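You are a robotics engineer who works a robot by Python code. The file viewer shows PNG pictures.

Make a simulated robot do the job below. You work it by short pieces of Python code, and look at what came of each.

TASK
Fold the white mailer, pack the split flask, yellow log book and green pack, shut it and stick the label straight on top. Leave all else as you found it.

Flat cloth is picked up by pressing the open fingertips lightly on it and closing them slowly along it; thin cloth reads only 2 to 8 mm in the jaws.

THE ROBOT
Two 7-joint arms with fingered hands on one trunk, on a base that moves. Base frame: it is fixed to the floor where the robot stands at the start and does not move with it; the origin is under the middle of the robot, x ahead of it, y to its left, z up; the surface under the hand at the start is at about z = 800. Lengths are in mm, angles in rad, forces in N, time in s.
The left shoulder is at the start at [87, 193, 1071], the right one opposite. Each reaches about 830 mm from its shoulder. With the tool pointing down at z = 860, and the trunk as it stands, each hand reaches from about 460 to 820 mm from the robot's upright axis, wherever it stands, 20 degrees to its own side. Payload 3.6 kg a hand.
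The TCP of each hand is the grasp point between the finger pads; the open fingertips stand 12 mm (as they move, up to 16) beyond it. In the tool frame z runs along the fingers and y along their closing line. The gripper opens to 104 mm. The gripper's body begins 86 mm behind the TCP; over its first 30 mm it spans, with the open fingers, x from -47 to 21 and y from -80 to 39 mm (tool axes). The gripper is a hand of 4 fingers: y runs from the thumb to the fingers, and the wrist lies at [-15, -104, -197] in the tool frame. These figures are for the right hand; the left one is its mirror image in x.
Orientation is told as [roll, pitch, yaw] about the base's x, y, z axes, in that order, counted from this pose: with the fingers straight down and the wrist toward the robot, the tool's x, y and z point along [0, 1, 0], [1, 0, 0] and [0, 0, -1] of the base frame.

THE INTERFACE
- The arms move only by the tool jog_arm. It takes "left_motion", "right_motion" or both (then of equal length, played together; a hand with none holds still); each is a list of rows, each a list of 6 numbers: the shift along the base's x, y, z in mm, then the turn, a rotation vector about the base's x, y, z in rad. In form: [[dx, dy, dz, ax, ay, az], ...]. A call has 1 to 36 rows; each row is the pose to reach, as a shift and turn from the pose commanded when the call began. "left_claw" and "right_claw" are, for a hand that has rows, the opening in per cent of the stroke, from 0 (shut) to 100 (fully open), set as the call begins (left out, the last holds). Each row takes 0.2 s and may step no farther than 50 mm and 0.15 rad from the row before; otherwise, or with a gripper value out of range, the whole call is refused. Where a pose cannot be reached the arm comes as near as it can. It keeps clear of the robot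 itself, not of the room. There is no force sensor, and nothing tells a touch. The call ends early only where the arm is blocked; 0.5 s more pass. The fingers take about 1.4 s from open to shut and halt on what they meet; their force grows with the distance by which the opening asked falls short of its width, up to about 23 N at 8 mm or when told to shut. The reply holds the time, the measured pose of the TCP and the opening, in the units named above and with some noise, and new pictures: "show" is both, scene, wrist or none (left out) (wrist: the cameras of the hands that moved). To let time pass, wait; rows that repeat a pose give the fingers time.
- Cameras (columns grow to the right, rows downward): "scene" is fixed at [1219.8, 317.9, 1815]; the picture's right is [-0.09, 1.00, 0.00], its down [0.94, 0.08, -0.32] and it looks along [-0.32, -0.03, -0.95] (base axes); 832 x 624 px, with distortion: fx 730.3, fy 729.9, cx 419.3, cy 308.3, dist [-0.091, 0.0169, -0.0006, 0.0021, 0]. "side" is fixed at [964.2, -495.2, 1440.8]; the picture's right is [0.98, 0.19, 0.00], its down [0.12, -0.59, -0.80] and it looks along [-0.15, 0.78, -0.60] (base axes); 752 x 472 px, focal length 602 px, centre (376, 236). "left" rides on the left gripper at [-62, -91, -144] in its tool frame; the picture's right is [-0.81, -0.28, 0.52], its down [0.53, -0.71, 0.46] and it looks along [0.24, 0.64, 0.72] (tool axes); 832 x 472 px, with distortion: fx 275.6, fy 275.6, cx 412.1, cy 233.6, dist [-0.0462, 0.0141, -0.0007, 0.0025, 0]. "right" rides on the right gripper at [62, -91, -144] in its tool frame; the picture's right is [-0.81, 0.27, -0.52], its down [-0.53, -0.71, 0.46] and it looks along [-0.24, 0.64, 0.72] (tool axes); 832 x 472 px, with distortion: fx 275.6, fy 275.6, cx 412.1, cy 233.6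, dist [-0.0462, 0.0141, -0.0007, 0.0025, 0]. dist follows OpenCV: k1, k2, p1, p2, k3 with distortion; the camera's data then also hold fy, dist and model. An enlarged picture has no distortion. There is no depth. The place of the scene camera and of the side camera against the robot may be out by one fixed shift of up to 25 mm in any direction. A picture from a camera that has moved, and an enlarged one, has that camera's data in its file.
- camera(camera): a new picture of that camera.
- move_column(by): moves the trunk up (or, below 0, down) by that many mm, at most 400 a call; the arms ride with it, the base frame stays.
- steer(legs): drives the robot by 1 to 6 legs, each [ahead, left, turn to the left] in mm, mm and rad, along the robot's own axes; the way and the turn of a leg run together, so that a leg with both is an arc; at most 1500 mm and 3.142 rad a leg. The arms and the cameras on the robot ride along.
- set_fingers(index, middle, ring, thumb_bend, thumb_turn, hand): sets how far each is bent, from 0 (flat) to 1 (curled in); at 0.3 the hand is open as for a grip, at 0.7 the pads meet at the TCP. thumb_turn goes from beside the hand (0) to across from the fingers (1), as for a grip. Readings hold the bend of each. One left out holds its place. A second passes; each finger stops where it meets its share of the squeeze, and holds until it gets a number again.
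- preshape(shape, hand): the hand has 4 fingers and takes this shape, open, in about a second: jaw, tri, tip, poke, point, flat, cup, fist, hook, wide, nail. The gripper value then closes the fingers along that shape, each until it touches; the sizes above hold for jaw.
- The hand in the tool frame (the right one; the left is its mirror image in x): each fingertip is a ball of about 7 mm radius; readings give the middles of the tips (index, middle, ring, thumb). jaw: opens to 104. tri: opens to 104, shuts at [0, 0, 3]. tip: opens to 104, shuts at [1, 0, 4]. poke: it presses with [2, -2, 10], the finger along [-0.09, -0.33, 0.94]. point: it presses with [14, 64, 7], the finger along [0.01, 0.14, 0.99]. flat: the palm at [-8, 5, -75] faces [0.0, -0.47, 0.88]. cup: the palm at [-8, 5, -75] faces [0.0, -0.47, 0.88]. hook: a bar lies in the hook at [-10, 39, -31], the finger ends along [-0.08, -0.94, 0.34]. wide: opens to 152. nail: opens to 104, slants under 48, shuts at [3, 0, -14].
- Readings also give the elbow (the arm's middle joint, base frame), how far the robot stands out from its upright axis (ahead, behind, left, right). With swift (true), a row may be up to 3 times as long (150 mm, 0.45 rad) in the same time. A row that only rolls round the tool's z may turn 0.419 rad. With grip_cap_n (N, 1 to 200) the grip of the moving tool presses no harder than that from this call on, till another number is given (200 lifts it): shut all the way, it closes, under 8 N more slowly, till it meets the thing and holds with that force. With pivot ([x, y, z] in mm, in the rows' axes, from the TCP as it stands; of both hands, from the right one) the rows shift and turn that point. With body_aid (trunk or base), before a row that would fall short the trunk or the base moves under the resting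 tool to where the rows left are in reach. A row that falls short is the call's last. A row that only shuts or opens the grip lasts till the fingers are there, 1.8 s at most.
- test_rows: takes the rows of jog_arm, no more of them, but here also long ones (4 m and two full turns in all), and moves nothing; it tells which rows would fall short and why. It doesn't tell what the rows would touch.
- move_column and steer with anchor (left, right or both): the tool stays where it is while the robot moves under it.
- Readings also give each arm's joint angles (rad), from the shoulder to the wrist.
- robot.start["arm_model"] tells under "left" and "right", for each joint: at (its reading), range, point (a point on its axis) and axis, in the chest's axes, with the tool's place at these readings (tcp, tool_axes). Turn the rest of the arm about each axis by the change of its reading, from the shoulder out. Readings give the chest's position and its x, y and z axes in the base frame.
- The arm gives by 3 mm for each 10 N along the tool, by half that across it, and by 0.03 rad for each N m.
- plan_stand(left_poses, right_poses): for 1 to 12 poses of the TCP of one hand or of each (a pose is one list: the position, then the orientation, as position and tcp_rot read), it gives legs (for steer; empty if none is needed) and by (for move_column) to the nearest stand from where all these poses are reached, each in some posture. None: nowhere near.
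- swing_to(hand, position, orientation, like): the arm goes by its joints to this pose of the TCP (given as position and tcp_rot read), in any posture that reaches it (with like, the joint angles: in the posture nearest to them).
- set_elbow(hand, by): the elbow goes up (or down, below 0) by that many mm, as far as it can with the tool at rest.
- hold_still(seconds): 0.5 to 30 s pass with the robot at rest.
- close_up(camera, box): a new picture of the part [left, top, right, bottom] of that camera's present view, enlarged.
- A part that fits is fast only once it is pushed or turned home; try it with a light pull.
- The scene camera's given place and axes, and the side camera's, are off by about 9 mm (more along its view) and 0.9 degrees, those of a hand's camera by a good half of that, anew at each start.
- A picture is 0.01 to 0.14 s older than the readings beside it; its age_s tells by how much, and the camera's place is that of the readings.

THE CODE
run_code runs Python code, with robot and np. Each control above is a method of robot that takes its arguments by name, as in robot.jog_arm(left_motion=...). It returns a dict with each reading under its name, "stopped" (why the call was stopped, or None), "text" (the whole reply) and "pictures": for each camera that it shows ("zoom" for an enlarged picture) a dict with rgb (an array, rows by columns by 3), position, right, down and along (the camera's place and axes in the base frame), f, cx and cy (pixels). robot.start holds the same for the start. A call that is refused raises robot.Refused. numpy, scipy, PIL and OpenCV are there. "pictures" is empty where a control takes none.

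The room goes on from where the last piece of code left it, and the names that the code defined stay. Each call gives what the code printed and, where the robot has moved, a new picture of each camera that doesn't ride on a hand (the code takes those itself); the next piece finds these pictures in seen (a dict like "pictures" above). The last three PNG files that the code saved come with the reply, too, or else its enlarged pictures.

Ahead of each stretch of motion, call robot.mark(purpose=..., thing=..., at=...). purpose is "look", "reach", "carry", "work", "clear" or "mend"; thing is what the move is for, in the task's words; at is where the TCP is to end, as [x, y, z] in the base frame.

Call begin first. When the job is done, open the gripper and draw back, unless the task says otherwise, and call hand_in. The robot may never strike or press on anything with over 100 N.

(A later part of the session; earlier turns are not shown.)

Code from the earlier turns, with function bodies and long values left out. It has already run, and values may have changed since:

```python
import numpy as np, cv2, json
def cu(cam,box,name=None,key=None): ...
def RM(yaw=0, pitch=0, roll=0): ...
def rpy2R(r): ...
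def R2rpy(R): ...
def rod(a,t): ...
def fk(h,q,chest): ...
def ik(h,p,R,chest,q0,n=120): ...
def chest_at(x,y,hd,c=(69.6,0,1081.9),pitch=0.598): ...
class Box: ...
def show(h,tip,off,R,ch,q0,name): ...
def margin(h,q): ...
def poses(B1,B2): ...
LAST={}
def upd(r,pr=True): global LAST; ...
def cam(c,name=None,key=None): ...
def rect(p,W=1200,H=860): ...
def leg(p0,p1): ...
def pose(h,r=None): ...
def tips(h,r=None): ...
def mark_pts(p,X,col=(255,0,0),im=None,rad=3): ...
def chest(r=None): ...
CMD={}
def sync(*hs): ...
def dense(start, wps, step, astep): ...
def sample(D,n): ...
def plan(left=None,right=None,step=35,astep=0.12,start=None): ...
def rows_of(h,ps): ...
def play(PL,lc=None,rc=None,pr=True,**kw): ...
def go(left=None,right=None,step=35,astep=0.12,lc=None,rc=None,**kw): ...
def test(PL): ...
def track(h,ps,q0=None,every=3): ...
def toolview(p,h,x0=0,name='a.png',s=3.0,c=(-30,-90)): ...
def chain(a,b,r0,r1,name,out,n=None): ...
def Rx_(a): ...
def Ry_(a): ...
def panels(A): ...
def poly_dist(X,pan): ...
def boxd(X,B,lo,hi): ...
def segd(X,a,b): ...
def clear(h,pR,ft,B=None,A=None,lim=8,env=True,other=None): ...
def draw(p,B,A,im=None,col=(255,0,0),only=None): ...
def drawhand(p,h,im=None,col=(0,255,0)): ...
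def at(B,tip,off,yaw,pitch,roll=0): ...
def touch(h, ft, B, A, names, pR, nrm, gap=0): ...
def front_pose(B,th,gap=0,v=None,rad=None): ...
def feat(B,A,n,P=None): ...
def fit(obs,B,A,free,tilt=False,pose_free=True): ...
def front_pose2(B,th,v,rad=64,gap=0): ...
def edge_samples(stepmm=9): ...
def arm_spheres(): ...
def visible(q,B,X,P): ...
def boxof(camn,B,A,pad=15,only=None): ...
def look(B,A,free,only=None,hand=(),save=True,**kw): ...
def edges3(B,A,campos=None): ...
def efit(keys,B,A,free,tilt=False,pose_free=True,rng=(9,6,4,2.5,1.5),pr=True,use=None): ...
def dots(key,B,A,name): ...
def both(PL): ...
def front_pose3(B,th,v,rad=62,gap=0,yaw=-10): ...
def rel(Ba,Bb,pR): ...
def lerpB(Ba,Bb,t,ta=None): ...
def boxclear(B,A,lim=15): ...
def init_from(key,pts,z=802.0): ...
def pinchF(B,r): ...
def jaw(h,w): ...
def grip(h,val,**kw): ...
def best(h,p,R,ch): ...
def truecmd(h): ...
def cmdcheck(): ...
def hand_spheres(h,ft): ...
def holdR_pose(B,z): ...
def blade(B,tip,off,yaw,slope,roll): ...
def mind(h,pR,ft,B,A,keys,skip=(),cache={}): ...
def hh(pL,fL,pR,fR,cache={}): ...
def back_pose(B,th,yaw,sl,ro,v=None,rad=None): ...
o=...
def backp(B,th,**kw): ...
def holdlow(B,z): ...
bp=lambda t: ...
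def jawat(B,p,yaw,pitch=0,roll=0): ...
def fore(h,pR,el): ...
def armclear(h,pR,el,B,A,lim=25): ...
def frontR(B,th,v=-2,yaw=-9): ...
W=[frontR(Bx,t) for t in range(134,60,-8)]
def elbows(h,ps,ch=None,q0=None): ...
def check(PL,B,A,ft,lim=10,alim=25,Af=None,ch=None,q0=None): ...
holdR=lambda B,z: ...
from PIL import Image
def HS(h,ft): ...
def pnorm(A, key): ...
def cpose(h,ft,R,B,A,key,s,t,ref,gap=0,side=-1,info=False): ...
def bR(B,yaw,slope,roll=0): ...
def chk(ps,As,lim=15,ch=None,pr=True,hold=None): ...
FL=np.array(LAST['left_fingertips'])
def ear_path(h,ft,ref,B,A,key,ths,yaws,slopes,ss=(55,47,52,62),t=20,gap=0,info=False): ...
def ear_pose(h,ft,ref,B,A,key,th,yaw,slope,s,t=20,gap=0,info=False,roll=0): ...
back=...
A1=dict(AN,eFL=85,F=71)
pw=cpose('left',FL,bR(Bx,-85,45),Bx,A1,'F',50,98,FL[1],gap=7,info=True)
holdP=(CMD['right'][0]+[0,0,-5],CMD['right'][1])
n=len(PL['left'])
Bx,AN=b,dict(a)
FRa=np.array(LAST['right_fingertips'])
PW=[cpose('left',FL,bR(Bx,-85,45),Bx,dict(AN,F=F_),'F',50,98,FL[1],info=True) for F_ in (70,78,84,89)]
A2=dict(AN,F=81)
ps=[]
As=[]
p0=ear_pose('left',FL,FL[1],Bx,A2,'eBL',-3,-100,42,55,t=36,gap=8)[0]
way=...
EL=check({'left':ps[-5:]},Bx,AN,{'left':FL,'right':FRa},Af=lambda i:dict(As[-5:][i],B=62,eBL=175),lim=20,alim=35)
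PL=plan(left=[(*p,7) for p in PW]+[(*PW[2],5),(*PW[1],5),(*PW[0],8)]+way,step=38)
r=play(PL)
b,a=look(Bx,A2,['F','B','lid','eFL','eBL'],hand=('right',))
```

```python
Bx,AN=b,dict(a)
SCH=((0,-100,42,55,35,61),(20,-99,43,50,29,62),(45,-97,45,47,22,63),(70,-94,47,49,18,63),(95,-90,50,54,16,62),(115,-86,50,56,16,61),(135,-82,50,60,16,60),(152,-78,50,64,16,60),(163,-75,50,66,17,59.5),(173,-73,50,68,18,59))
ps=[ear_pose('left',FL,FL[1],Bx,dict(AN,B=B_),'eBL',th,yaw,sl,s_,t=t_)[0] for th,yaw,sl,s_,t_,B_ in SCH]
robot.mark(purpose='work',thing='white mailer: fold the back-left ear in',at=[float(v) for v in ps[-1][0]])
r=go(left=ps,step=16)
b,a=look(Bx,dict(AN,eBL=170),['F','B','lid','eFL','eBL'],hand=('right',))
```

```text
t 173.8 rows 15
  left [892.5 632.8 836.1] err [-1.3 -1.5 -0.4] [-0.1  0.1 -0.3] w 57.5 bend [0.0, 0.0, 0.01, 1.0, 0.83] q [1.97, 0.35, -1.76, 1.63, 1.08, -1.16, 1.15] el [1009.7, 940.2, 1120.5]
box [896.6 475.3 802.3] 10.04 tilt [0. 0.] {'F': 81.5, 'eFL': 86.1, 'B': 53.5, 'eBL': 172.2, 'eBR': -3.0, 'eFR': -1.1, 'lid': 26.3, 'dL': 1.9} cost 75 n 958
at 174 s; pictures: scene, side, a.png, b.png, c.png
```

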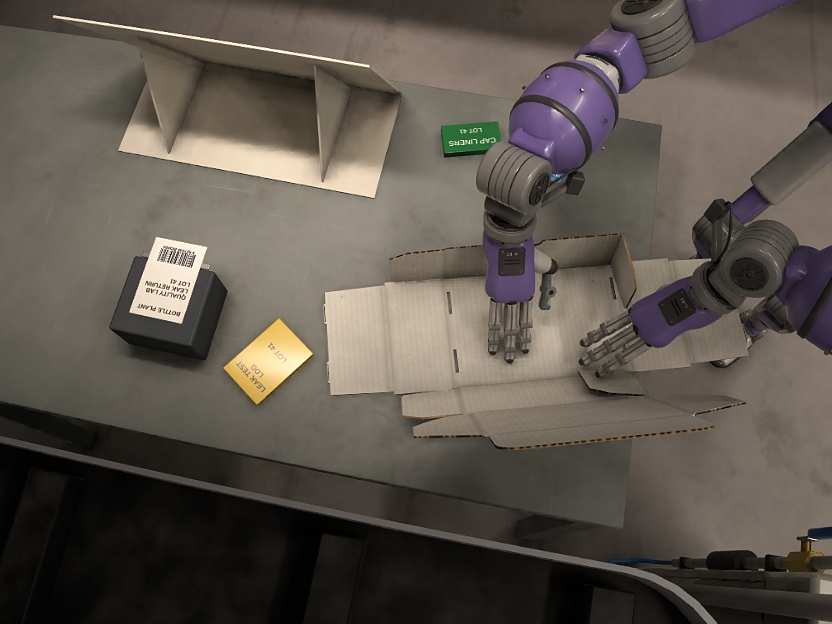

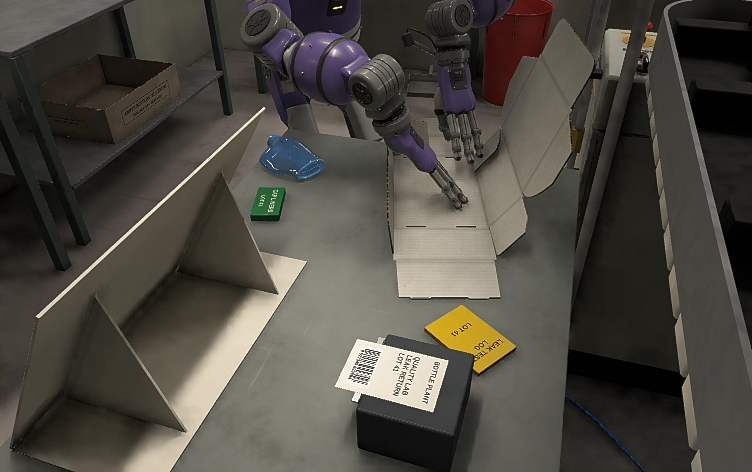

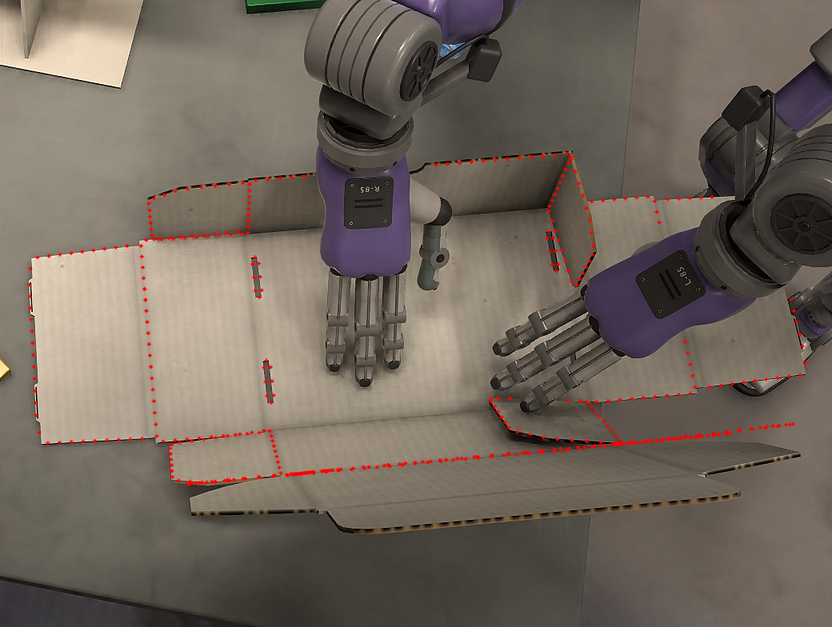

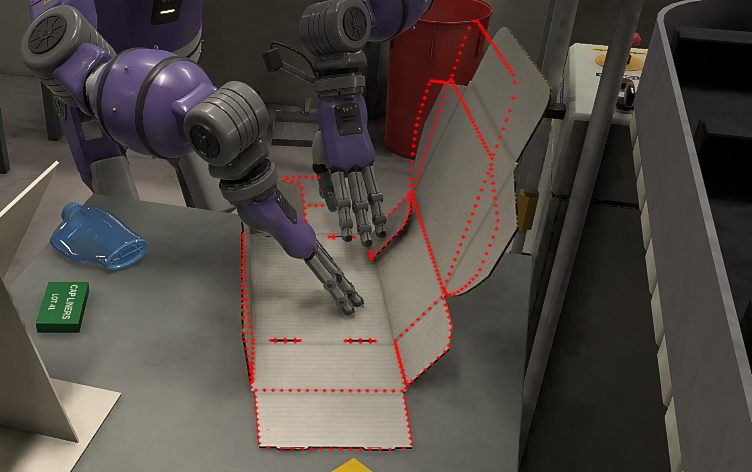

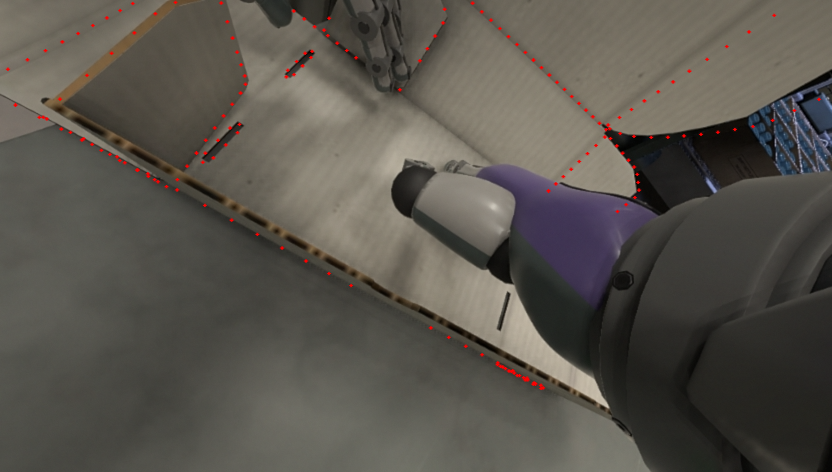

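```python
b,a=efit(['A','B','right'],b,dict(a,lid=16),['F','B','lid','eFL','eBL']); dots('A',b,a,'a.png')
Bx,AN=b,dict(a)
A3=dict(AN,eBL=85)
back=[(*ear_pose('left',FL,FL[1],Bx,dict(AN,B=54),'eBL',th,yaw,sl,s_,t=t_)[0],12) for th,yaw,sl,s_,t_,B_ in SCH[-3:2:-1]]
for yaw,sl in ((-100,25),(-95,22),(-105,28),(-100,18)):
    print(yaw,sl); PB=[];As=[]
    for th,t_ in ((54,58),(66,55),(78,52),(84,52),(89,52)):
        A=dict(A3,B=th); PB.append(cpose('left',FL,bR(Bx,yaw,sl),Bx,A,'B',t_,102,FL[1],info=th in(54,89))); As.append(A)
    EL=check({'left':PB},Bx,AN,{'left':FL,'right':FRa},Af=lambda i:As[i],lim=16); print(EL['left'][0][:2])
```

```text
box [896.7 475.1 802.3] 10.04 tilt [0. 0.] {'F': 81.4, 'eFL': 86.6, 'B': 54.0, 'eBL': 172.4, 'eBR': -3.0, 'eFR': -1.1, 'lid': 17.2, 'dL': 1.9} cost 84 n 964
-100 25
    B 54 x 28 index3 s,t 53.0 123.0 ref [137.6 102.   29.1]
    B 89 x 28 index_tip s,t 54.0 115.0 ref [110. 102.  50.]
0 L B:index3 0 (index2 1); eBL:index3 0 (index2 1)  
1 L B:index3 0 (index2 1); eBL:index3 0 (index2 1)  
2 L B:index3 0 (index2 2); eBL:index3 0 (index2 2)  
3 L B:index_tip -0 (index2 3); eBL:index3 0 (index2 3)  
4 L B:index_tip 0; eBL:index3 1  
(array([1055.4, 1097. , 1092.6]), array([ 1.8,  0.9, -1.9,  1.8,  0.8, -0.4,  0.7]))
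-95 22
    B 54 x 29 index2 s,t 55.0 129.0 ref [138.4 102.   28.5]
    B 89 x 29 index_tip s,t 53.0 114.0 ref [111.1 102.   50. ]
0 L B:index2 -0; eBL:index2 -0  
1 L B:index3 -0 (index2 0); eBL:index3 0 (index2 0)  
2 L B:index3 0 (index2 1); eBL:index3 0 (index2 1)  
3 L B:index3 -0 (index2 2); eBL:index3 0 (index2 2)  
4 L B:index_tip -0 (index2 2); eBL:index3 0 (index2 2)  
(array([1051.5, 1101.8, 1075.8]), array([ 1.7,  0.9, -1.8,  1.8,  0.4, -0.4,  1. ]))
-105 28
    B 54 x 27 index3 s,t 54.0 124.0 ref [136.8 102.   29.7]
    B 89 x 27 index_tip s,t 54.0 117.0 ref [108.8 102.   50. ]
0 L B:index3 -0 (index2 1); eBL:index3 -0 (index2 1); dL:index1 16  
1 L B:index3 0 (index2 2); eBL:index3 0 (index2 2); dL:index2 16  
2 L B:index_tip 0; eBL:index3 0  
3 L B:index_tip 0; eBL:index3 1  
4 L B:index_tip 0; eBL:index3 1  
(array([1057.6, 1089.5, 1106.7]), array([ 1.9,  0.9, -1.9,  1.7,  1.2, -0.4,  0.3]))
-100 18
    B 54 x 26 index3 s,t 51.0 123.0 ref [136.4 102.   29.9]
    B 89 x 28 index_tip s,t 53.0 116.0 ref [109.9 102.   50. ]
0 L B:index3 -0 (index2 2); eBL:index3 -0 (index2 2)  
1 L B:index3 -0 (index2 3); eBL:index3 -0 (index2 3)  
2 L B:index_tip -0; eBL:index3 0  
3 L B:index_tip -0; eBL:index3 0  
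4 L B:index_tip -0; eBL:index3 1  
(array([1049.8, 1108.8, 1069.1]), array([ 1.7,  0.9, -1.8,  1.7,  0.4, -0.3,  0.9]))
at 174 s; pictures: a.png
```

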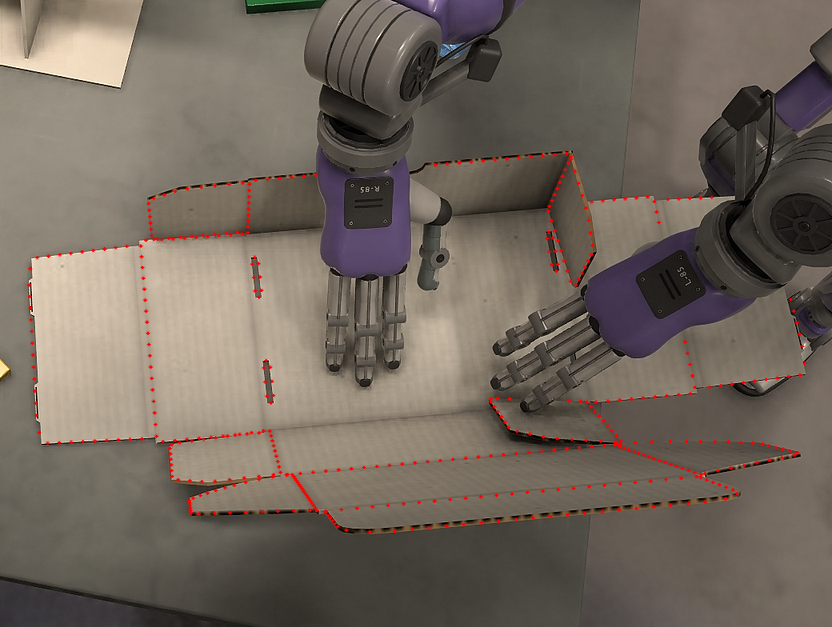

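```python
pb=cpose('left',FL,bR(Bx,-100,25),Bx,A3,'B',56,97,FL[1],gap=7,info=True)
way=[blade(Bx,[85,160,34],FL[1],-97,38,0),blade(Bx,[145,152,30],FL[1],-100,28,0),blade(Bx,[152,122,26],FL[1],-100,25,0),pb]
EL=check(plan(left=way,step=15,start={'left':back[-1][:2]}),Bx,A3,{'left':FL,'right':FRa},lim=12)
PL=plan(left=back+way,step=32); test(PL)
robot.mark(purpose='reach',thing='white mailer: back wall',at=[float(v) for v in pb[0]])
r=play(PL)
b,a=look(Bx,A3,['F','B','lid','eFL','eBL'],hand=('right',))
```

```text
B 54.04462143520259 x 37 index2 s,t 55.0 125.0 ref [143.7  97.   22.2]
11 L B:index2 7; eBL:index2 7  
every row is in reach
left fingertips at the last pose, as now bent (base frame): [[998.0, 606.0, 827.0], [1021.0, 593.0, 828.0], [1044.0, 605.0, 824.0], [1006.0, 673.0, 803.0]]
t 177.6 rows 15
  left [1010.2  694.9  782.4] err [-0.3 -0.7 -2.2] [-0.1  0.  -0.1] w 57.5 bend [0.0, 0.0, 0.0, 1.0, 0.83] q [1.82, 0.84, -1.87, 1.71, 0.78, -0.33, 0.65] el [1054.9, 1091.9, 1091.3]
box [896.7 475.1 802.3] 10.05 tilt [0. 0.] {'F': 81.2, 'eFL': 86.5, 'B': 54.4, 'eBL': 85.6, 'eBR': -3.0, 'eFR': -1.1, 'lid': 17.6, 'dL': 1.9} cost 84 n 1005
at 178 s; pictures: scene, side, a.png, b.png, c.png
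```

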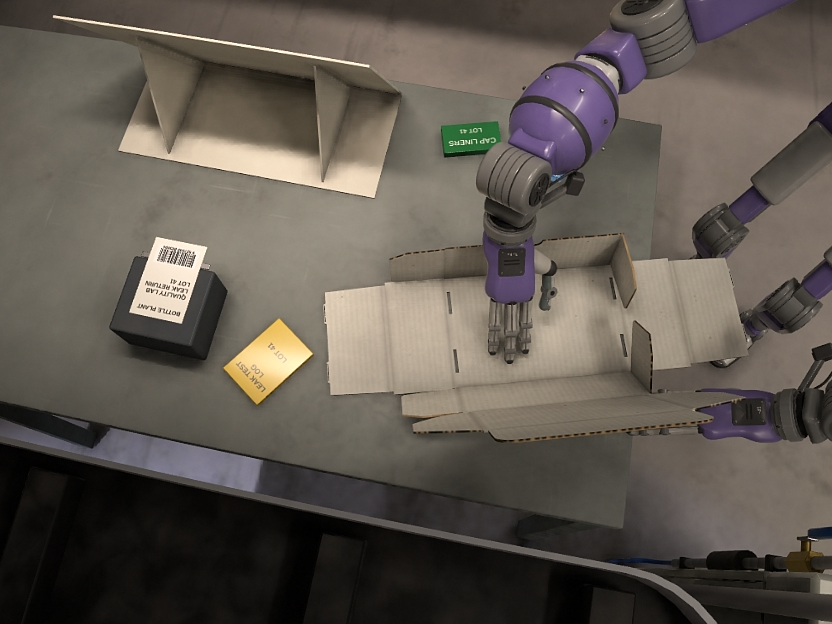

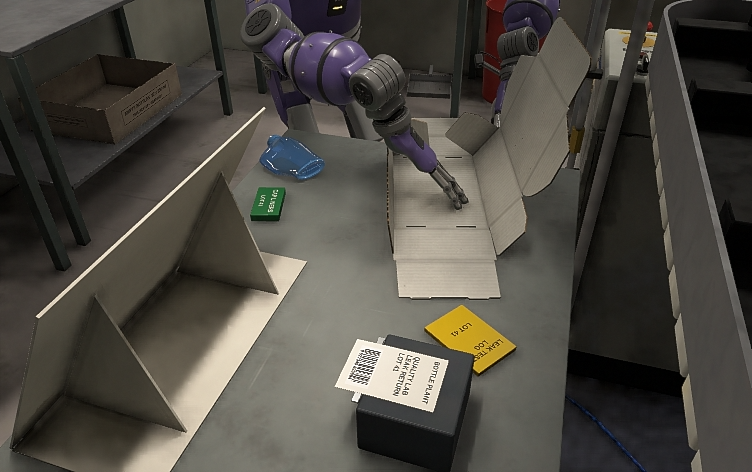

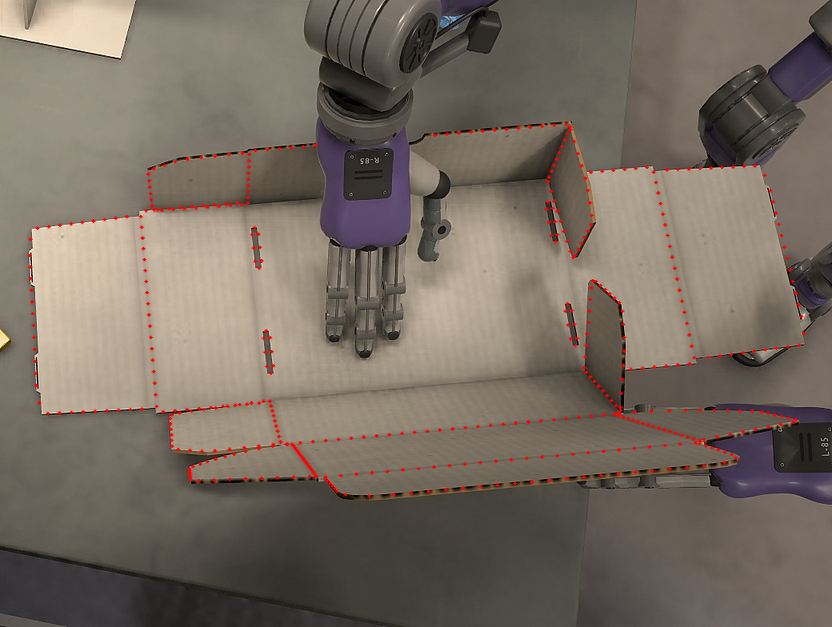

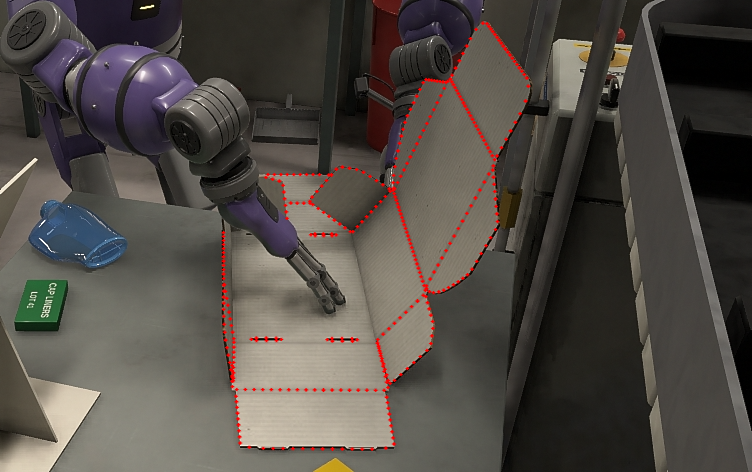

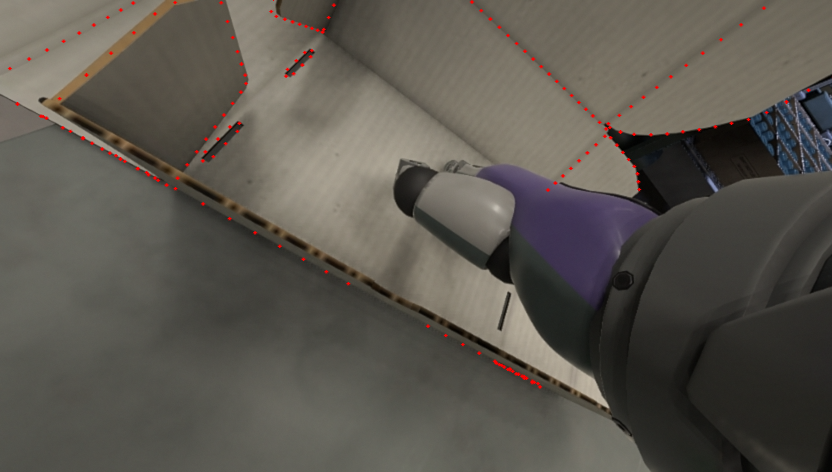

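```python
Bx,AN=b,dict(a)
from scipy.optimize import minimize
import matplotlib; matplotlib.use('Agg'); import matplotlib.pyplot as plt
def link(x):
    a=np.radians(np.cumsum(x)); L=[83,6.7,84]; P=[np.array([126,-1.5])]
    for t,l in zip(a,L): P.append(P[-1]+l*np.array([np.cos(t),np.sin(t)]))
    return np.array(P)
def segd2(X,p,q):
    e=q-p; t=np.clip((X-p)@e/(e@e),0,1); return np.linalg.norm(X-p-t[:,None]*e,axis=1)
def sph2(h,pR,ft,B,sg=1):
    C,r,N=HS(h,ft); X=(pR[0]+C@pR[1].T-B.o)@B.R; m=np.abs(X[:,0])<82+r*0.5
    return np.c_[sg*X[m,1],X[m,2]],r[m],[n for n,k in zip(N,m) if k]
def simroll(h,ps,fts,B,x0=(0,0,0),sg=1):
    x=np.array(x0,float); mx=x.copy(); out=[]
    for pR,ft in zip(ps,fts):
        X,r,N=sph2(h,pR,ft,B,sg)
        def con(x):
            P=link(x); d=np.minimum.reduce([segd2(X,P[i],P[i+1]) for i in range(3)])-r-1.5
            return np.sort(d)[:6] if len(d)>=6 else np.full(6,50.)
        E=lambda x:((x+25)**2).sum()/2000
        s=minimize(E,np.minimum(x+[3,1,1],[90,120,120]),method='SLSQP',bounds=[(0,90),(0,120),(0,120)],constraints={'type':'ineq','fun':con},options={'maxiter':60}); x=s.x
        P=link(x); d=np.minimum.reduce([segd2(X,P[i],P[i+1]) for i in range(3)])-r-1.5
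        out.append((x.copy(),[(N[i],round(d[i],1)) for i in np.argsort(d)[:2]] if len(d) else []))
    return out
def plotroll(h,ps,fts,B,xs,idx,name,sg=1):
    n=len(idx); fig,ax=plt.subplots(2,(n+1)//2,figsize=(14,8)); ax=ax.ravel()
    for a_,i in zip(ax,idx):
        X,r,N=sph2(h,ps[i],fts[i],B,sg)
        for c,rr in zip(X,r): a_.add_patch(plt.Circle(c,rr,fill=False,color='m'))
        P=link(xs[i]); a_.plot(P[:,0],P[:,1],'k-',lw=2); a_.plot([0,126],[-1.5,-1.5],'k'); a_.plot([122.5,122.5],[2,85],'g'); a_.set_xlim(10,370); a_.set_ylim(-130,230); a_.set_aspect('equal'); a_.set_title('%d %s'%(i,np.round(xs[i])))
    plt.tight_layout(); plt.savefig(name,dpi=70); plt.close()
J60=jaw('left',62)
def jt(B,tip,ft,yaw,pitch,roll=0): return at(B,tip,ft[1],yaw,pitch,roll)
W=[jt(Bx,[3,v,z],J60,-90,p) for v,z,p in ((225,-65,48),(215,-20,48),(195,15,48),(172,48,47),(150,78,46),(128,108,45),(104,118,44),(85,108,42),(76,95,40))]
PL=plan(left=W[1:],step=6,start={'left':W[0]}); ps=[W[0]]+PL['left']; fts=[J60]*len(ps)
o=simroll('left',ps,fts,Bx)
for i in range(0,len(ps),2): print(i,Bx.b(ps[i][0]+ps[i][1]@J60[1]),o[i][0],o[i][1])
plotroll('left',ps,fts,Bx,[t[0] for t in o],np.linspace(0,len(ps)-1,8).astype(int),'a.png')
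```

```text
Traceback (most recent call last):
  File "code108", line 3, in <module>
    import matplotlib; matplotlib.use('Agg'); import matplotlib.pyplot as plt
    ^^^^^^^^^^^^^^^^^
ModuleNotFoundError: No module named 'matplotlib'
at 178 s; pictures: none, as the robot has not moved
```

```python
def link(x):
    a=np.radians(np.cumsum(x)); L=[83,6.7,84]; P=[np.array([126,-1.5])]
    for t,l in zip(a,L): P.append(P[-1]+l*np.array([np.cos(t),np.sin(t)]))
    return np.array(P)
def segd2(X,p,q):
    e=q-p; t=np.clip((X-p)@e/(e@e),0,1); return np.linalg.norm(X-p-t[:,None]*e,axis=1)
def sph2(h,pR,ft,B,sg=1):
    C,r,N=HS(h,ft); X=(pR[0]+C@pR[1].T-B.o)@B.R; m=np.abs(X[:,0])<82+r*0.5
    return np.c_[sg*X[m,1],X[m,2]],r[m],[n for n,k in zip(N,m) if k]
def simroll(h,ps,fts,B,x0=(0,0,0),sg=1):
    x=np.array(x0,float); out=[]
    for pR,ft in zip(ps,fts):
        X,r,N=sph2(h,pR,ft,B,sg)
        def con(x):
            P=link(x); d=np.minimum.reduce([segd2(X,P[i],P[i+1]) for i in range(3)])-r-1.5
            return np.sort(d)[:6] if len(d)>=6 else np.full(6,50.)
        E=lambda x:((x+25)**2).sum()/2000
        s=minimize(E,np.minimum(x+[3,1,1],[90,120,120]),method='SLSQP',bounds=[(0,90),(0,120),(0,120)],constraints={'type':'ineq','fun':con},options={'maxiter':60}); x=s.x
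        P=link(x); d=np.minimum.reduce([segd2(X,P[i],P[i+1]) for i in range(3)])-r-1.5
        out.append((x.copy(),[(N[i],round(float(d[i]),1)) for i in np.argsort(d)[:2]] if len(d) else []))
    return out
def plotroll(h,ps,fts,B,xs,idx,name,sg=1,sc=0.9,x0=0,z1=230,W=370,H=360):
    ims=[]
    for i in idx:
        im=np.full((int(H*sc),int(W*sc),3),255,np.uint8); f=lambda p:(int((p[0]-x0)*sc),int((z1-p[1])*sc))
        X,r,N=sph2(h,ps[i],fts[i],B,sg)
        for c,rr in zip(X,r): cv2.circle(im,f(c),int(rr*sc),(200,0,200),1,cv2.LINE_AA)
        P=np.vstack([[0,-1.5],link(xs[i])])
        for p,q in zip(P[:-1],P[1:]): cv2.line(im,f(p),f(q),(0,0,0),2,cv2.LINE_AA)
        cv2.line(im,f((122.5,2)),f((122.5,85)),(0,160,0),1); cv2.putText(im,'%d %s'%(i,np.round(xs[i])),(5,15),0,0.45,(0,0,0)); cv2.rectangle(im,(0,0),(im.shape[1]-1,im.shape[0]-1),(150,150,150)); ims.append(im)
    if len(ims)%2: ims.append(ims[-1]*0+255)
    k=len(ims)//2; Image.fromarray(np.vstack([np.hstack(ims[:k]),np.hstack(ims[k:])])).save(name)
J60=jaw('left',62)
def jt(B,tip,ft,yaw,pitch,roll=0): return at(B,tip,ft[1],yaw,pitch,roll)
W=[jt(Bx,[3,v,z],J60,-90,p) for v,z,p in ((225,-65,48),(215,-20,48),(195,15,48),(172,48,47),(150,78,46),(128,108,45),(104,118,44),(85,108,42),(76,95,40))]
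PL=plan(left=W[1:],step=6,start={'left':W[0]}); ps=[W[0]]+PL['left']; fts=[J60]*len(ps)
o=simroll('left',ps,fts,Bx)
for i in range(0,len(ps),2): print(i,Bx.b(ps[i][0]+ps[i][1]@J60[1]),o[i][0],o[i][1])
plotroll('left',ps,fts,Bx,[t[0] for t in o],np.linspace(0,len(ps)-1,8).astype(int),'a.png')
```

```text
0 [  3. 225. -65.] [0. 0. 0.] [('palm', 5.7), ('palm', 5.7)]
2 [  3.  222.4 -53.4] [2.2 0.  0. ] [('middle1', -0.0), ('palm', 0.5)]
4 [  3.  219.8 -41.7] [6.6 0.  0. ] [('middle1', -0.0), ('middle1', 0.7)]
6 [  3.  217.2 -30.1] [11.  0.  0.] [('middle1', -0.0), ('middle1', 0.1)]
8 [  3.  214.2 -18.6] [17.  0.  0.] [('middle2', 0.0), ('middle1', 0.0)]
10 [  3.  208.3  -8.3] [23.4  0.   0. ] [('middle2', 0.0), ('middle1', 0.0)]
12 [  3.  202.4   2. ] [30.1  0.   0. ] [('middle2', 0.0), ('middle1', 0.0)]
14 [  3.  196.5  12.4] [36.8  0.   0. ] [('middle2', 0.0), ('middle1', 0.0)]
16 [  3.  189.9  22.3] [43.6  0.   0. ] [('middle2', 0.0), ('middle1', 0.0)]
18 [  3.  183.1  32. ] [50.3  0.   0. ] [('middle2', 0.0), ('middle1', 0.0)]
20 [  3.  176.4  41.8] [57.3  0.   0. ] [('middle3', -0.0), ('middle2', -0.0)]
22 [  3.  169.5  51.4] [64.9  0.   0. ] [('middle3', 0.0), ('middle2', 0.0)]
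24 [  3.  162.5  61. ] [71.8  0.   0. ] [('middle3', 0.0), ('middle2', 0.0)]
26 [  3.  155.5  70.6] [77.7  0.   0. ] [('middle3', -0.0), ('middle2', -0.0)]
28 [  3.  148.4  80.1] [82.7  0.   0. ] [('middle3', 0.0), ('middle2', 0.0)]
30 [  3.  141.4  89.7] [86.6  2.   0. ] [('middle3', 0.0), ('middle2', 0.0)]
32 [  3.  134.4  99.2] [89.1  5.4  0. ] [('middle_tip', 0.0), ('middle3', 0.0)]
34 [  3.  127.1 108.4] [90.  13.6  3.4] [('middle_tip', -0.0), ('index_tip', 0.4)]
36 [  3. 116. 113.] [90. 23. 12.] [('middle_tip', 0.0), ('index_tip', 0.5)]
38 [  3.  104.9 117.6] [90.  27.  17.9] [('middle_tip', -0.0), ('index_tip', 0.5)]
40 [  3.   93.8 112.6] [90.  34.6 26.3] [('middle_tip', -0.0), ('index_tip', 0.5)]
42 [  3.   83.4 105.7] [83.  45.3 39.2] [('middle_tip', -0.0), ('thumb_tip', 0.0)]
44 [ 3. 76. 95.] [88.7 48.9 41.8] [('thumb_tip', -0.0), ('middle_tip', 0.0)]
at 178 s; pictures: a.png
```

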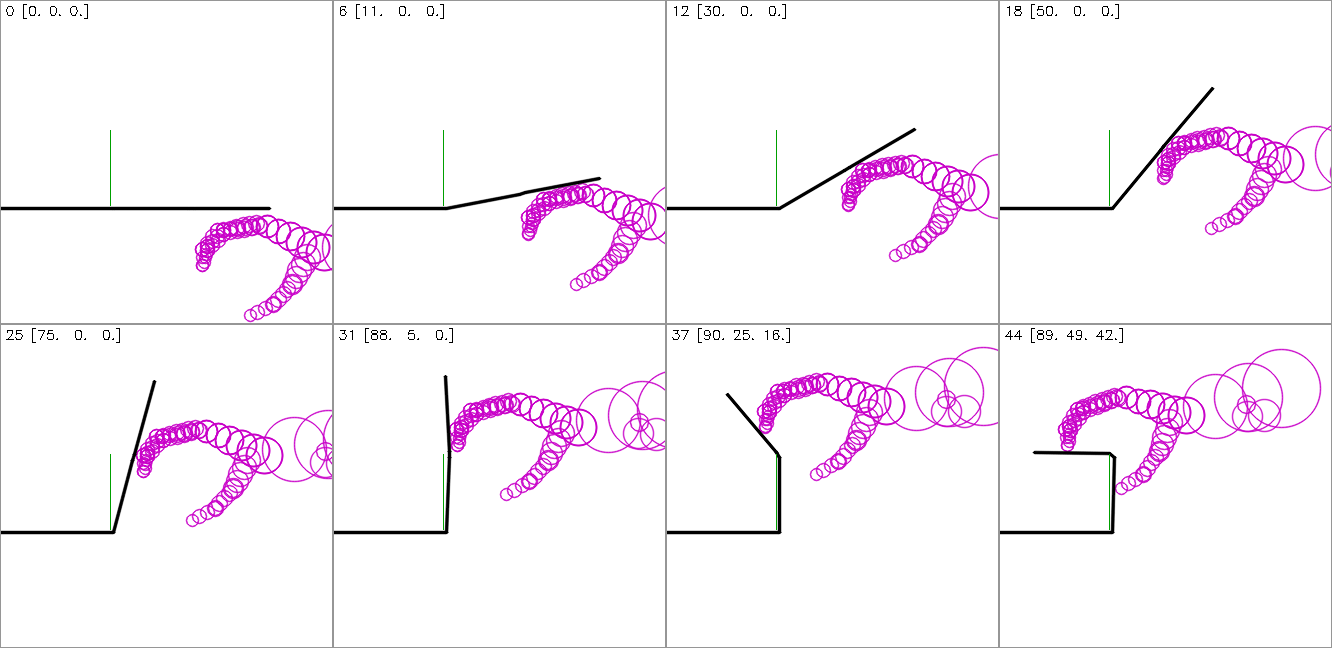

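```python
PB=[cpose('left',FL,bR(Bx,-100,25),Bx,dict(AN,B=th),'B',t_,97,FL[1]) for th,t_ in ((55,57),(66,55),(76,52),(84,52),(89.5,52))]
print(armclear('right',pose('right'),LAST['right_elbow'],Bx,dict(AN,B=92,lid=25),40), clear('right',pose('right'),FRa,Bx,dict(AN,B=92,lid=25),lim=20,env=False))
out=[blade(Bx,[140,125,42],FL[1],-100,25,0),blade(Bx,[142,185,25],FL[1],-97,22,0)]
EL=check(plan(left=out,step=15,start={'left':PB[2]}),Bx,dict(AN,B=75),{'left':FL,'right':FRa},lim=12)
PL=plan(left=[(*PB[0],7),(*PB[1],6),(*PB[2],6),(*PB[3],5),(*PB[4],3.5),(*PB[3],3),(*PB[2],3.5),(*PB[1],6)]+out,step=30)
robot.mark(purpose='work',thing='white mailer: stand the back wall up',at=[float(v) for v in PB[-1][0]])
r=play(PL)
b,a=look(Bx,dict(AN,B=79),['F','B','lid','eFL','eBL'],hand=('right',))
```

```text
base:middle_tip 0; F:thumb1 17
0 L B:index_tip 7; eBL:index_tip 7  
t 182.4 rows 18
  left [989.2 778.5 782.6] err [ 0.8 -0.5  0.4] [-0.   0.1 -0.1] w 58.5 bend [0.0, 0.0, 0.0, 1.0, 0.83] q [1.53, 1.12, -1.65, 2.01, 0.41, -0.4, 0.85] el [1042.6, 1185.2, 1072.0]
box [896.5 475.1 802.3] 10.04 tilt [0. 0.] {'F': 81.0, 'eFL': 87.5, 'B': 78.4, 'eBL': 93.0, 'eBR': -3.0, 'eFR': -1.1, 'lid': 17.0, 'dL': 1.9} cost 100 n 947
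at 182 s; pictures: scene, side, a.png, b.png, c.png
```

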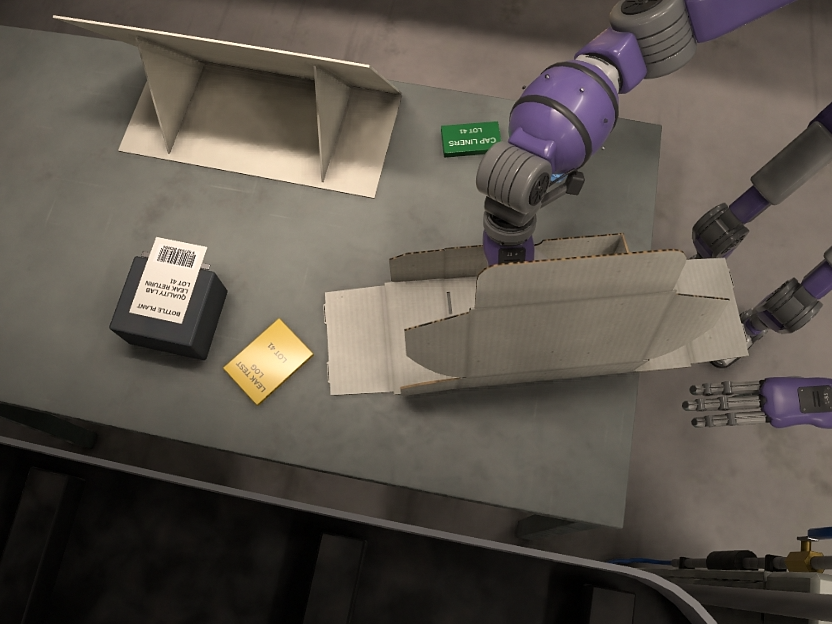

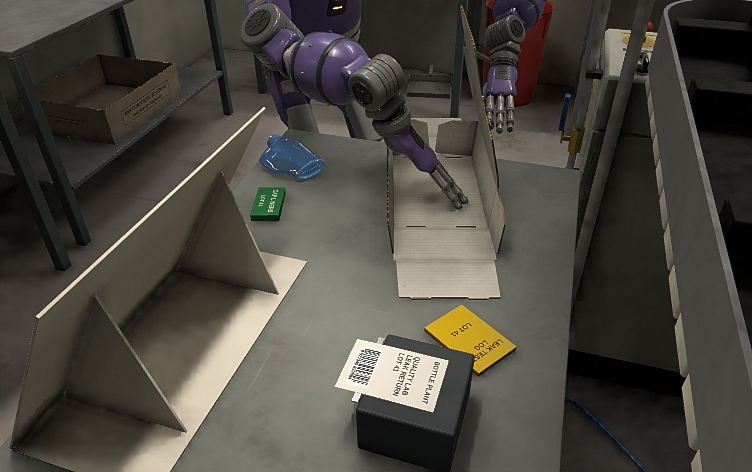

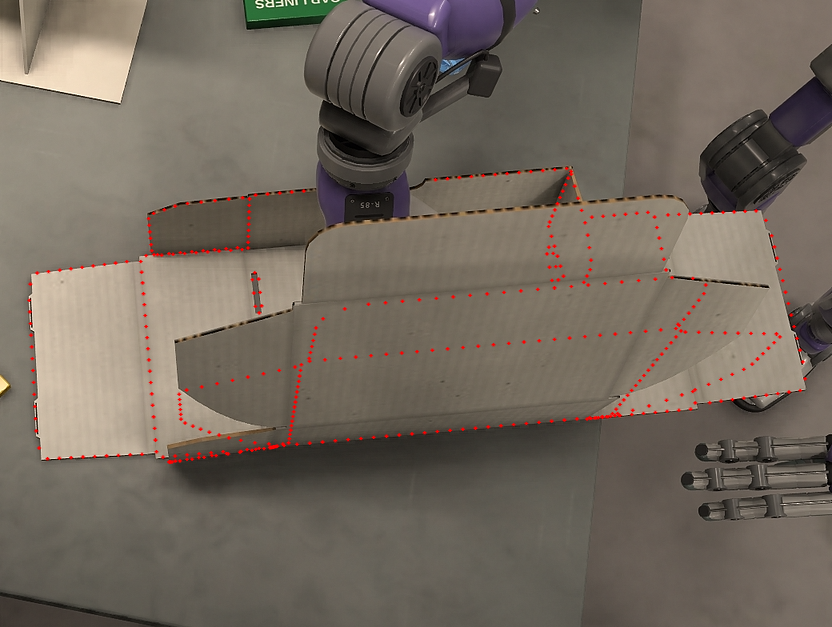

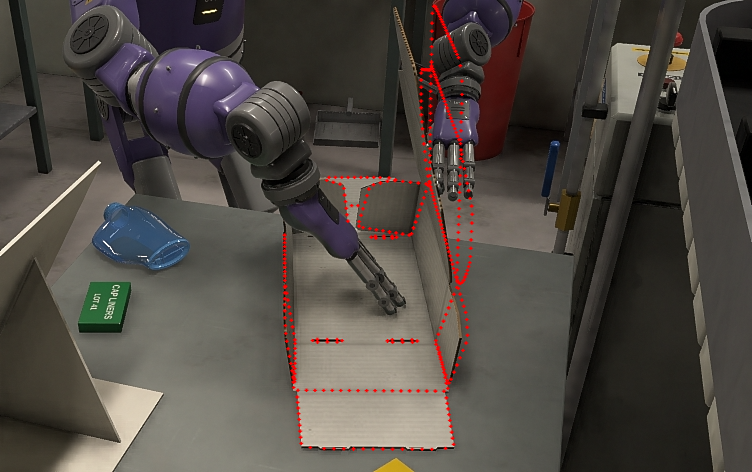

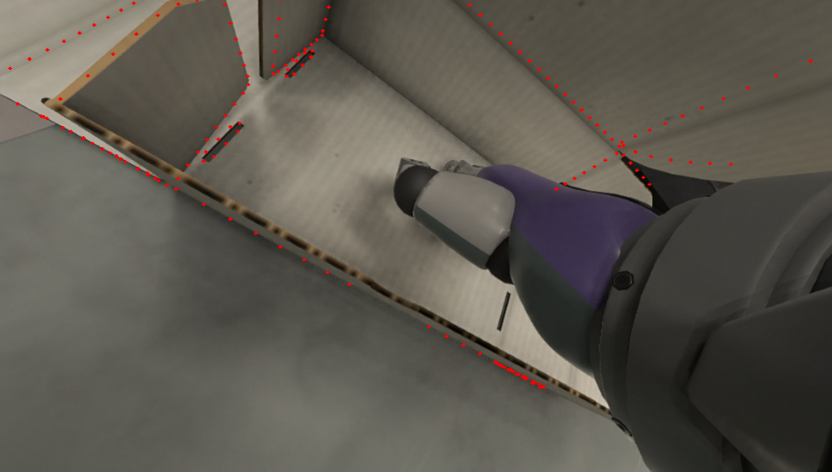

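```python
b,a=efit(['A','B','right'],b,dict(a,B=84,lid=21,eBL=86),['F','B','lid','eFL','eBL','dL','dR','tuck']); dots('A',b,a,'a.png'); dots('B',b,a,'b.png')
```

```text
box [896.6 474.8 802.3] 10.06 tilt [0. 0.] {'F': 81.1, 'eFL': 87.2, 'B': 86.4, 'eBL': 86.7, 'eBR': -3.0, 'eFR': -1.1, 'lid': 18.6, 'dL': 0.3, 'dR': -3.2, 'tuck': -6.1} cost 90 n 911
at 182 s; pictures: a.png, b.png
```

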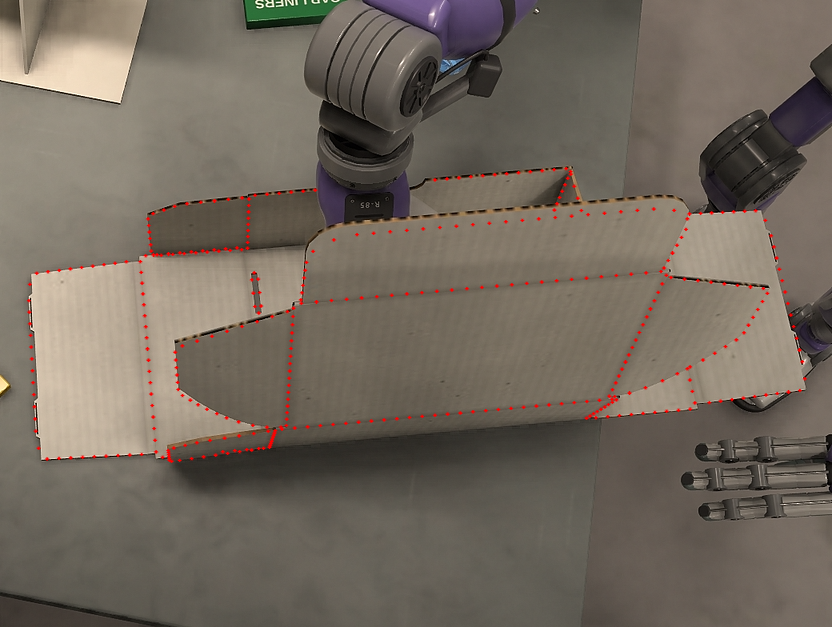

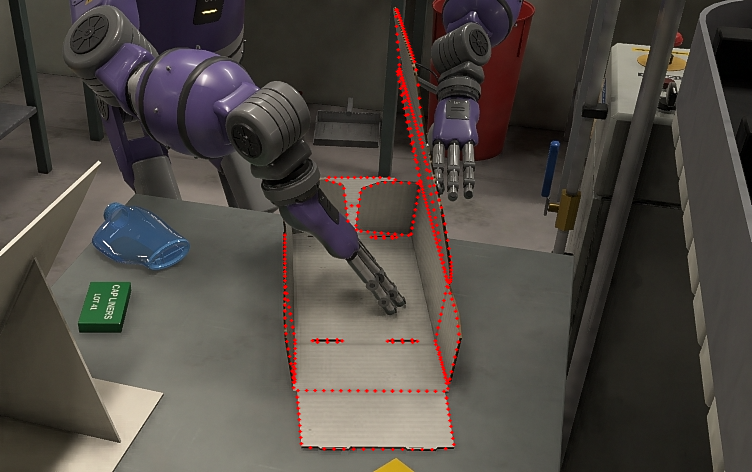

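```python
Bx,AN=b,dict(a,tuck=0,dR=-2)
Rb=bR(Bx,-88,15)
def dpose(A,gap=0,info=False): return cpose('left',FL,Rb,Bx,A,'dL',26,92,FL[1],gap=gap,side=1,info=info)
p1=dpose(AN,10,True); p2=dpose(AN,0,True); p3=dpose(dict(AN,B=81,lid=15),0,True)
way=[blade(Bx,[125,222,70],FL[1],-94,20,0),blade(Bx,[50,222,150],FL[1],-90,16,0),blade(Bx,[18,190,168],FL[1],-88,15,0),p1]
EL=check(plan(left=way,step=15),Bx,AN,{'left':FL,'right':FRa},lim=12)
print(clear('left',p3,FL,Bx,dict(AN,B=81,lid=15),lim=10))
outp=[(*p2,8),blade(Bx,[28,215,160],FL[1],-88,15,0)]
PL=plan(left=way+[(*p2,8),(*p3,4)]+outp,step=40); test(PL); print(len(PL['left']))
```

```text
dL 0.349918647634472 x 41 ring1 s,t 78.0 98.0 ref [ 22.2 139.7 159. ]
    dL 0.349918647634472 x 31 ring2 s,t 70.0 96.0 ref [ 32.  139.8 161.6]
    dL 0.349918647634472 x 30 ring2 s,t 70.0 99.0 ref [ 53.8 139.8 168.3]
9 L   IKerr 2
10 L   IKerr 20
11 L   IKerr 33
12 L   IKerr 31
13 L   IKerr 28
14 L   IKerr 23
15 L   IKerr 8
17 L dL:ring2 11  
18 L dL:ring1 10  
dL:ring2 0
left hand would fall short: row 4, 5, 19 (row 4: joint 4 at its end (1 is at the shoulder); short by 15.0 mm and 0.017 rad; the last pose is in reach with the trunk moved by 50.0 mm; with body_aid the robot looks for a place from which the rows are in reach)
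left fingertips at the last pose, as now bent (base frame): [[862.0, 696.0, 964.0], [886.0, 689.0, 966.0], [906.0, 705.0, 963.0], [856.0, 759.0, 927.0]]
19
at 182 s; pictures: scene, side
```

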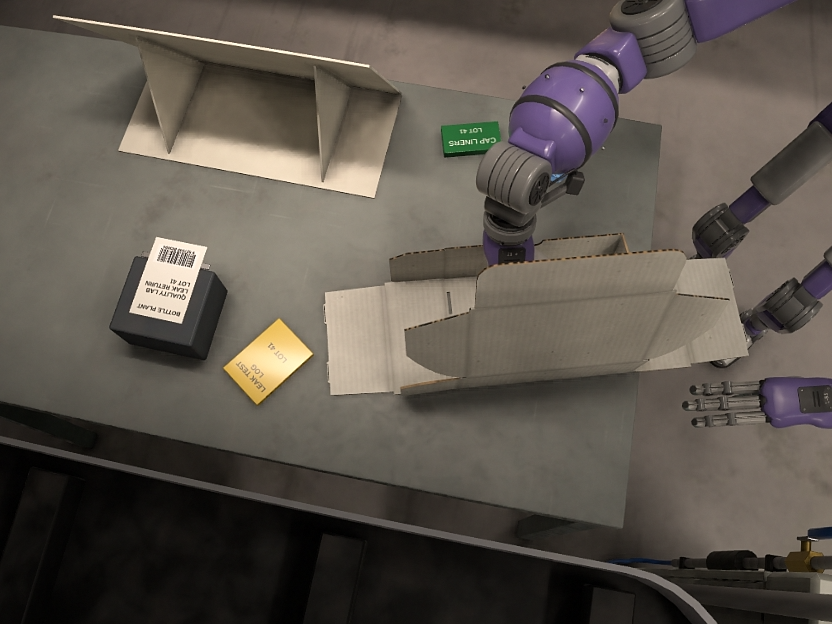

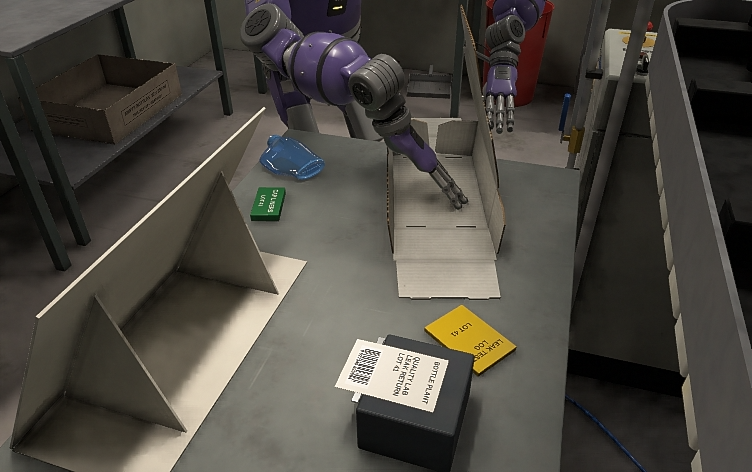

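```python
Rb=bR(Bx,-76,-15)
def dpose(A,gap=0,info=False): return cpose('left',FL,Rb,Bx,A,'lid',90,98,FL[1],gap=gap,side=1,info=info)
p1=dpose(AN,10,True); p2=dpose(AN,0,True); p3=dpose(dict(AN,B=81,lid=15.5),0,True)
way=[blade(Bx,[115,195,75],FL[1],-90,5,0),blade(Bx,[45,190,105],FL[1],-82,-8,0),blade(Bx,[25,150,145],FL[1],-77,-14,0),p1]
EL=check(plan(left=way,step=15),Bx,AN,{'left':FL,'right':FRa},lim=12); print(EL['left'][-1])
print(clear('left',p3,FL,Bx,dict(AN,B=81,lid=15.5),lim=10))
outp=[(*p2,8),blade(Bx,[28,165,145],FL[1],-78,-14,0)]
PL=plan(left=way+[(*p2,8),(*p3,4)]+outp,step=40); test(PL); print(len(PL['left']))
```

```text
lid 18.585667545536467 x 36 ring_tip s,t 81.0 112.0 ref [ 28.5  98.  158.6]
    lid 18.585667545536467 x 26 ring_tip s,t 81.0 112.0 ref [ 38.1  98.  161.1]
    lid 15.5 x 27 ring_tip s,t 84.0 112.0 ref [ 57.1  98.  166.4]
15 L dL:ring_tip 12  
16 L lid:ring_tip 10; dL:ring_tip 10  
(array([ 917. , 1089.4,  893.3]), array([ 0.9,  0.4, -1.1,  2. , -0.9, -0.9,  1.4]), np.float64(0.0002709344357714836))
lid:ring_tip -0; dL:ring_tip 0
every row is in reach
left fingertips at the last pose, as now bent (base frame): [[870.0, 642.0, 944.0], [894.0, 642.0, 951.0], [912.0, 658.0, 943.0], [863.0, 680.0, 881.0]]
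19
at 182 s; pictures: scene, side
```

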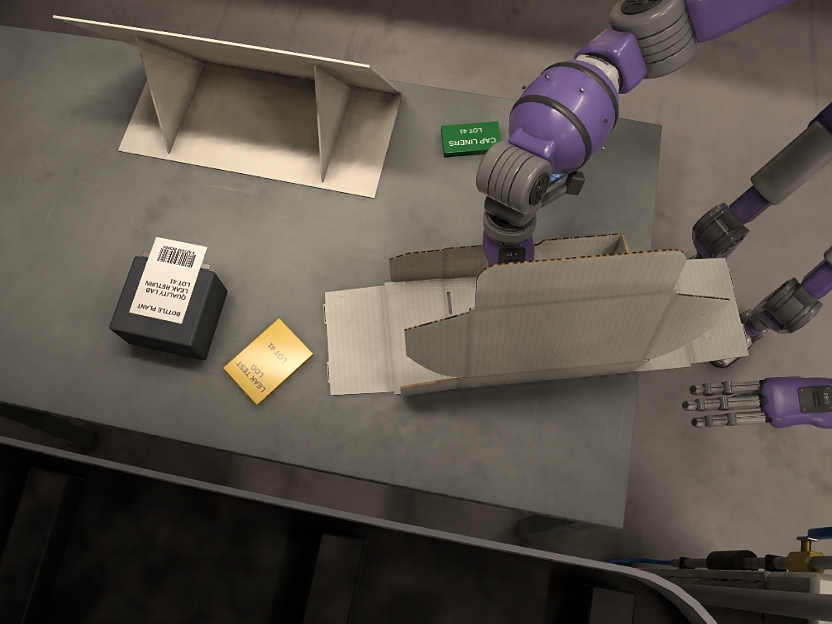

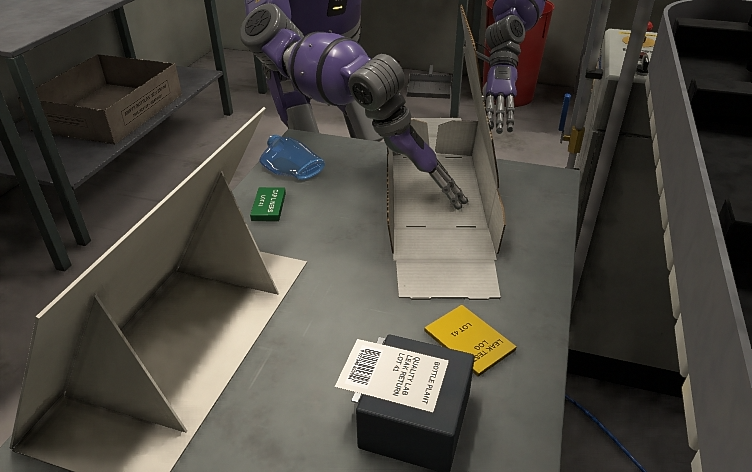

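```python
robot.mark(purpose='work',thing='white mailer: tip the lid back out of the side wall\'s way',at=[float(v) for v in p3[0]])
r=go(left=way+[(*p2,8),(*p3,4)],step=40)
b,a=look(Bx,dict(AN,B=81,lid=16),['F','B','lid','eFL','eBL'],hand=('right',))
```

```text
t 185.9 rows 15
  left [904.8 622.3 875. ] err [-0.4 -1.1  1.1] [ 0.1 -0.2 -0.1] w 59.2 bend [0.0, 0.0, 0.0, 1.0, 0.83] q [0.94, 0.51, -1.1, 1.98, -0.78, -0.86, 1.36] el [933.7, 1098.7, 899.8]
box [896.5 475.1 802.3] 10.08 tilt [0. 0.] {'F': 81.5, 'eFL': 87.4, 'B': 80.5, 'eBL': 85.5, 'eBR': -3.0, 'eFR': -1.1, 'lid': 18.2, 'dL': 0.3, 'dR': -2, 'tuck': 0} cost 106 n 916
at 186 s; pictures: scene, side, a.png, b.png, c.png
```

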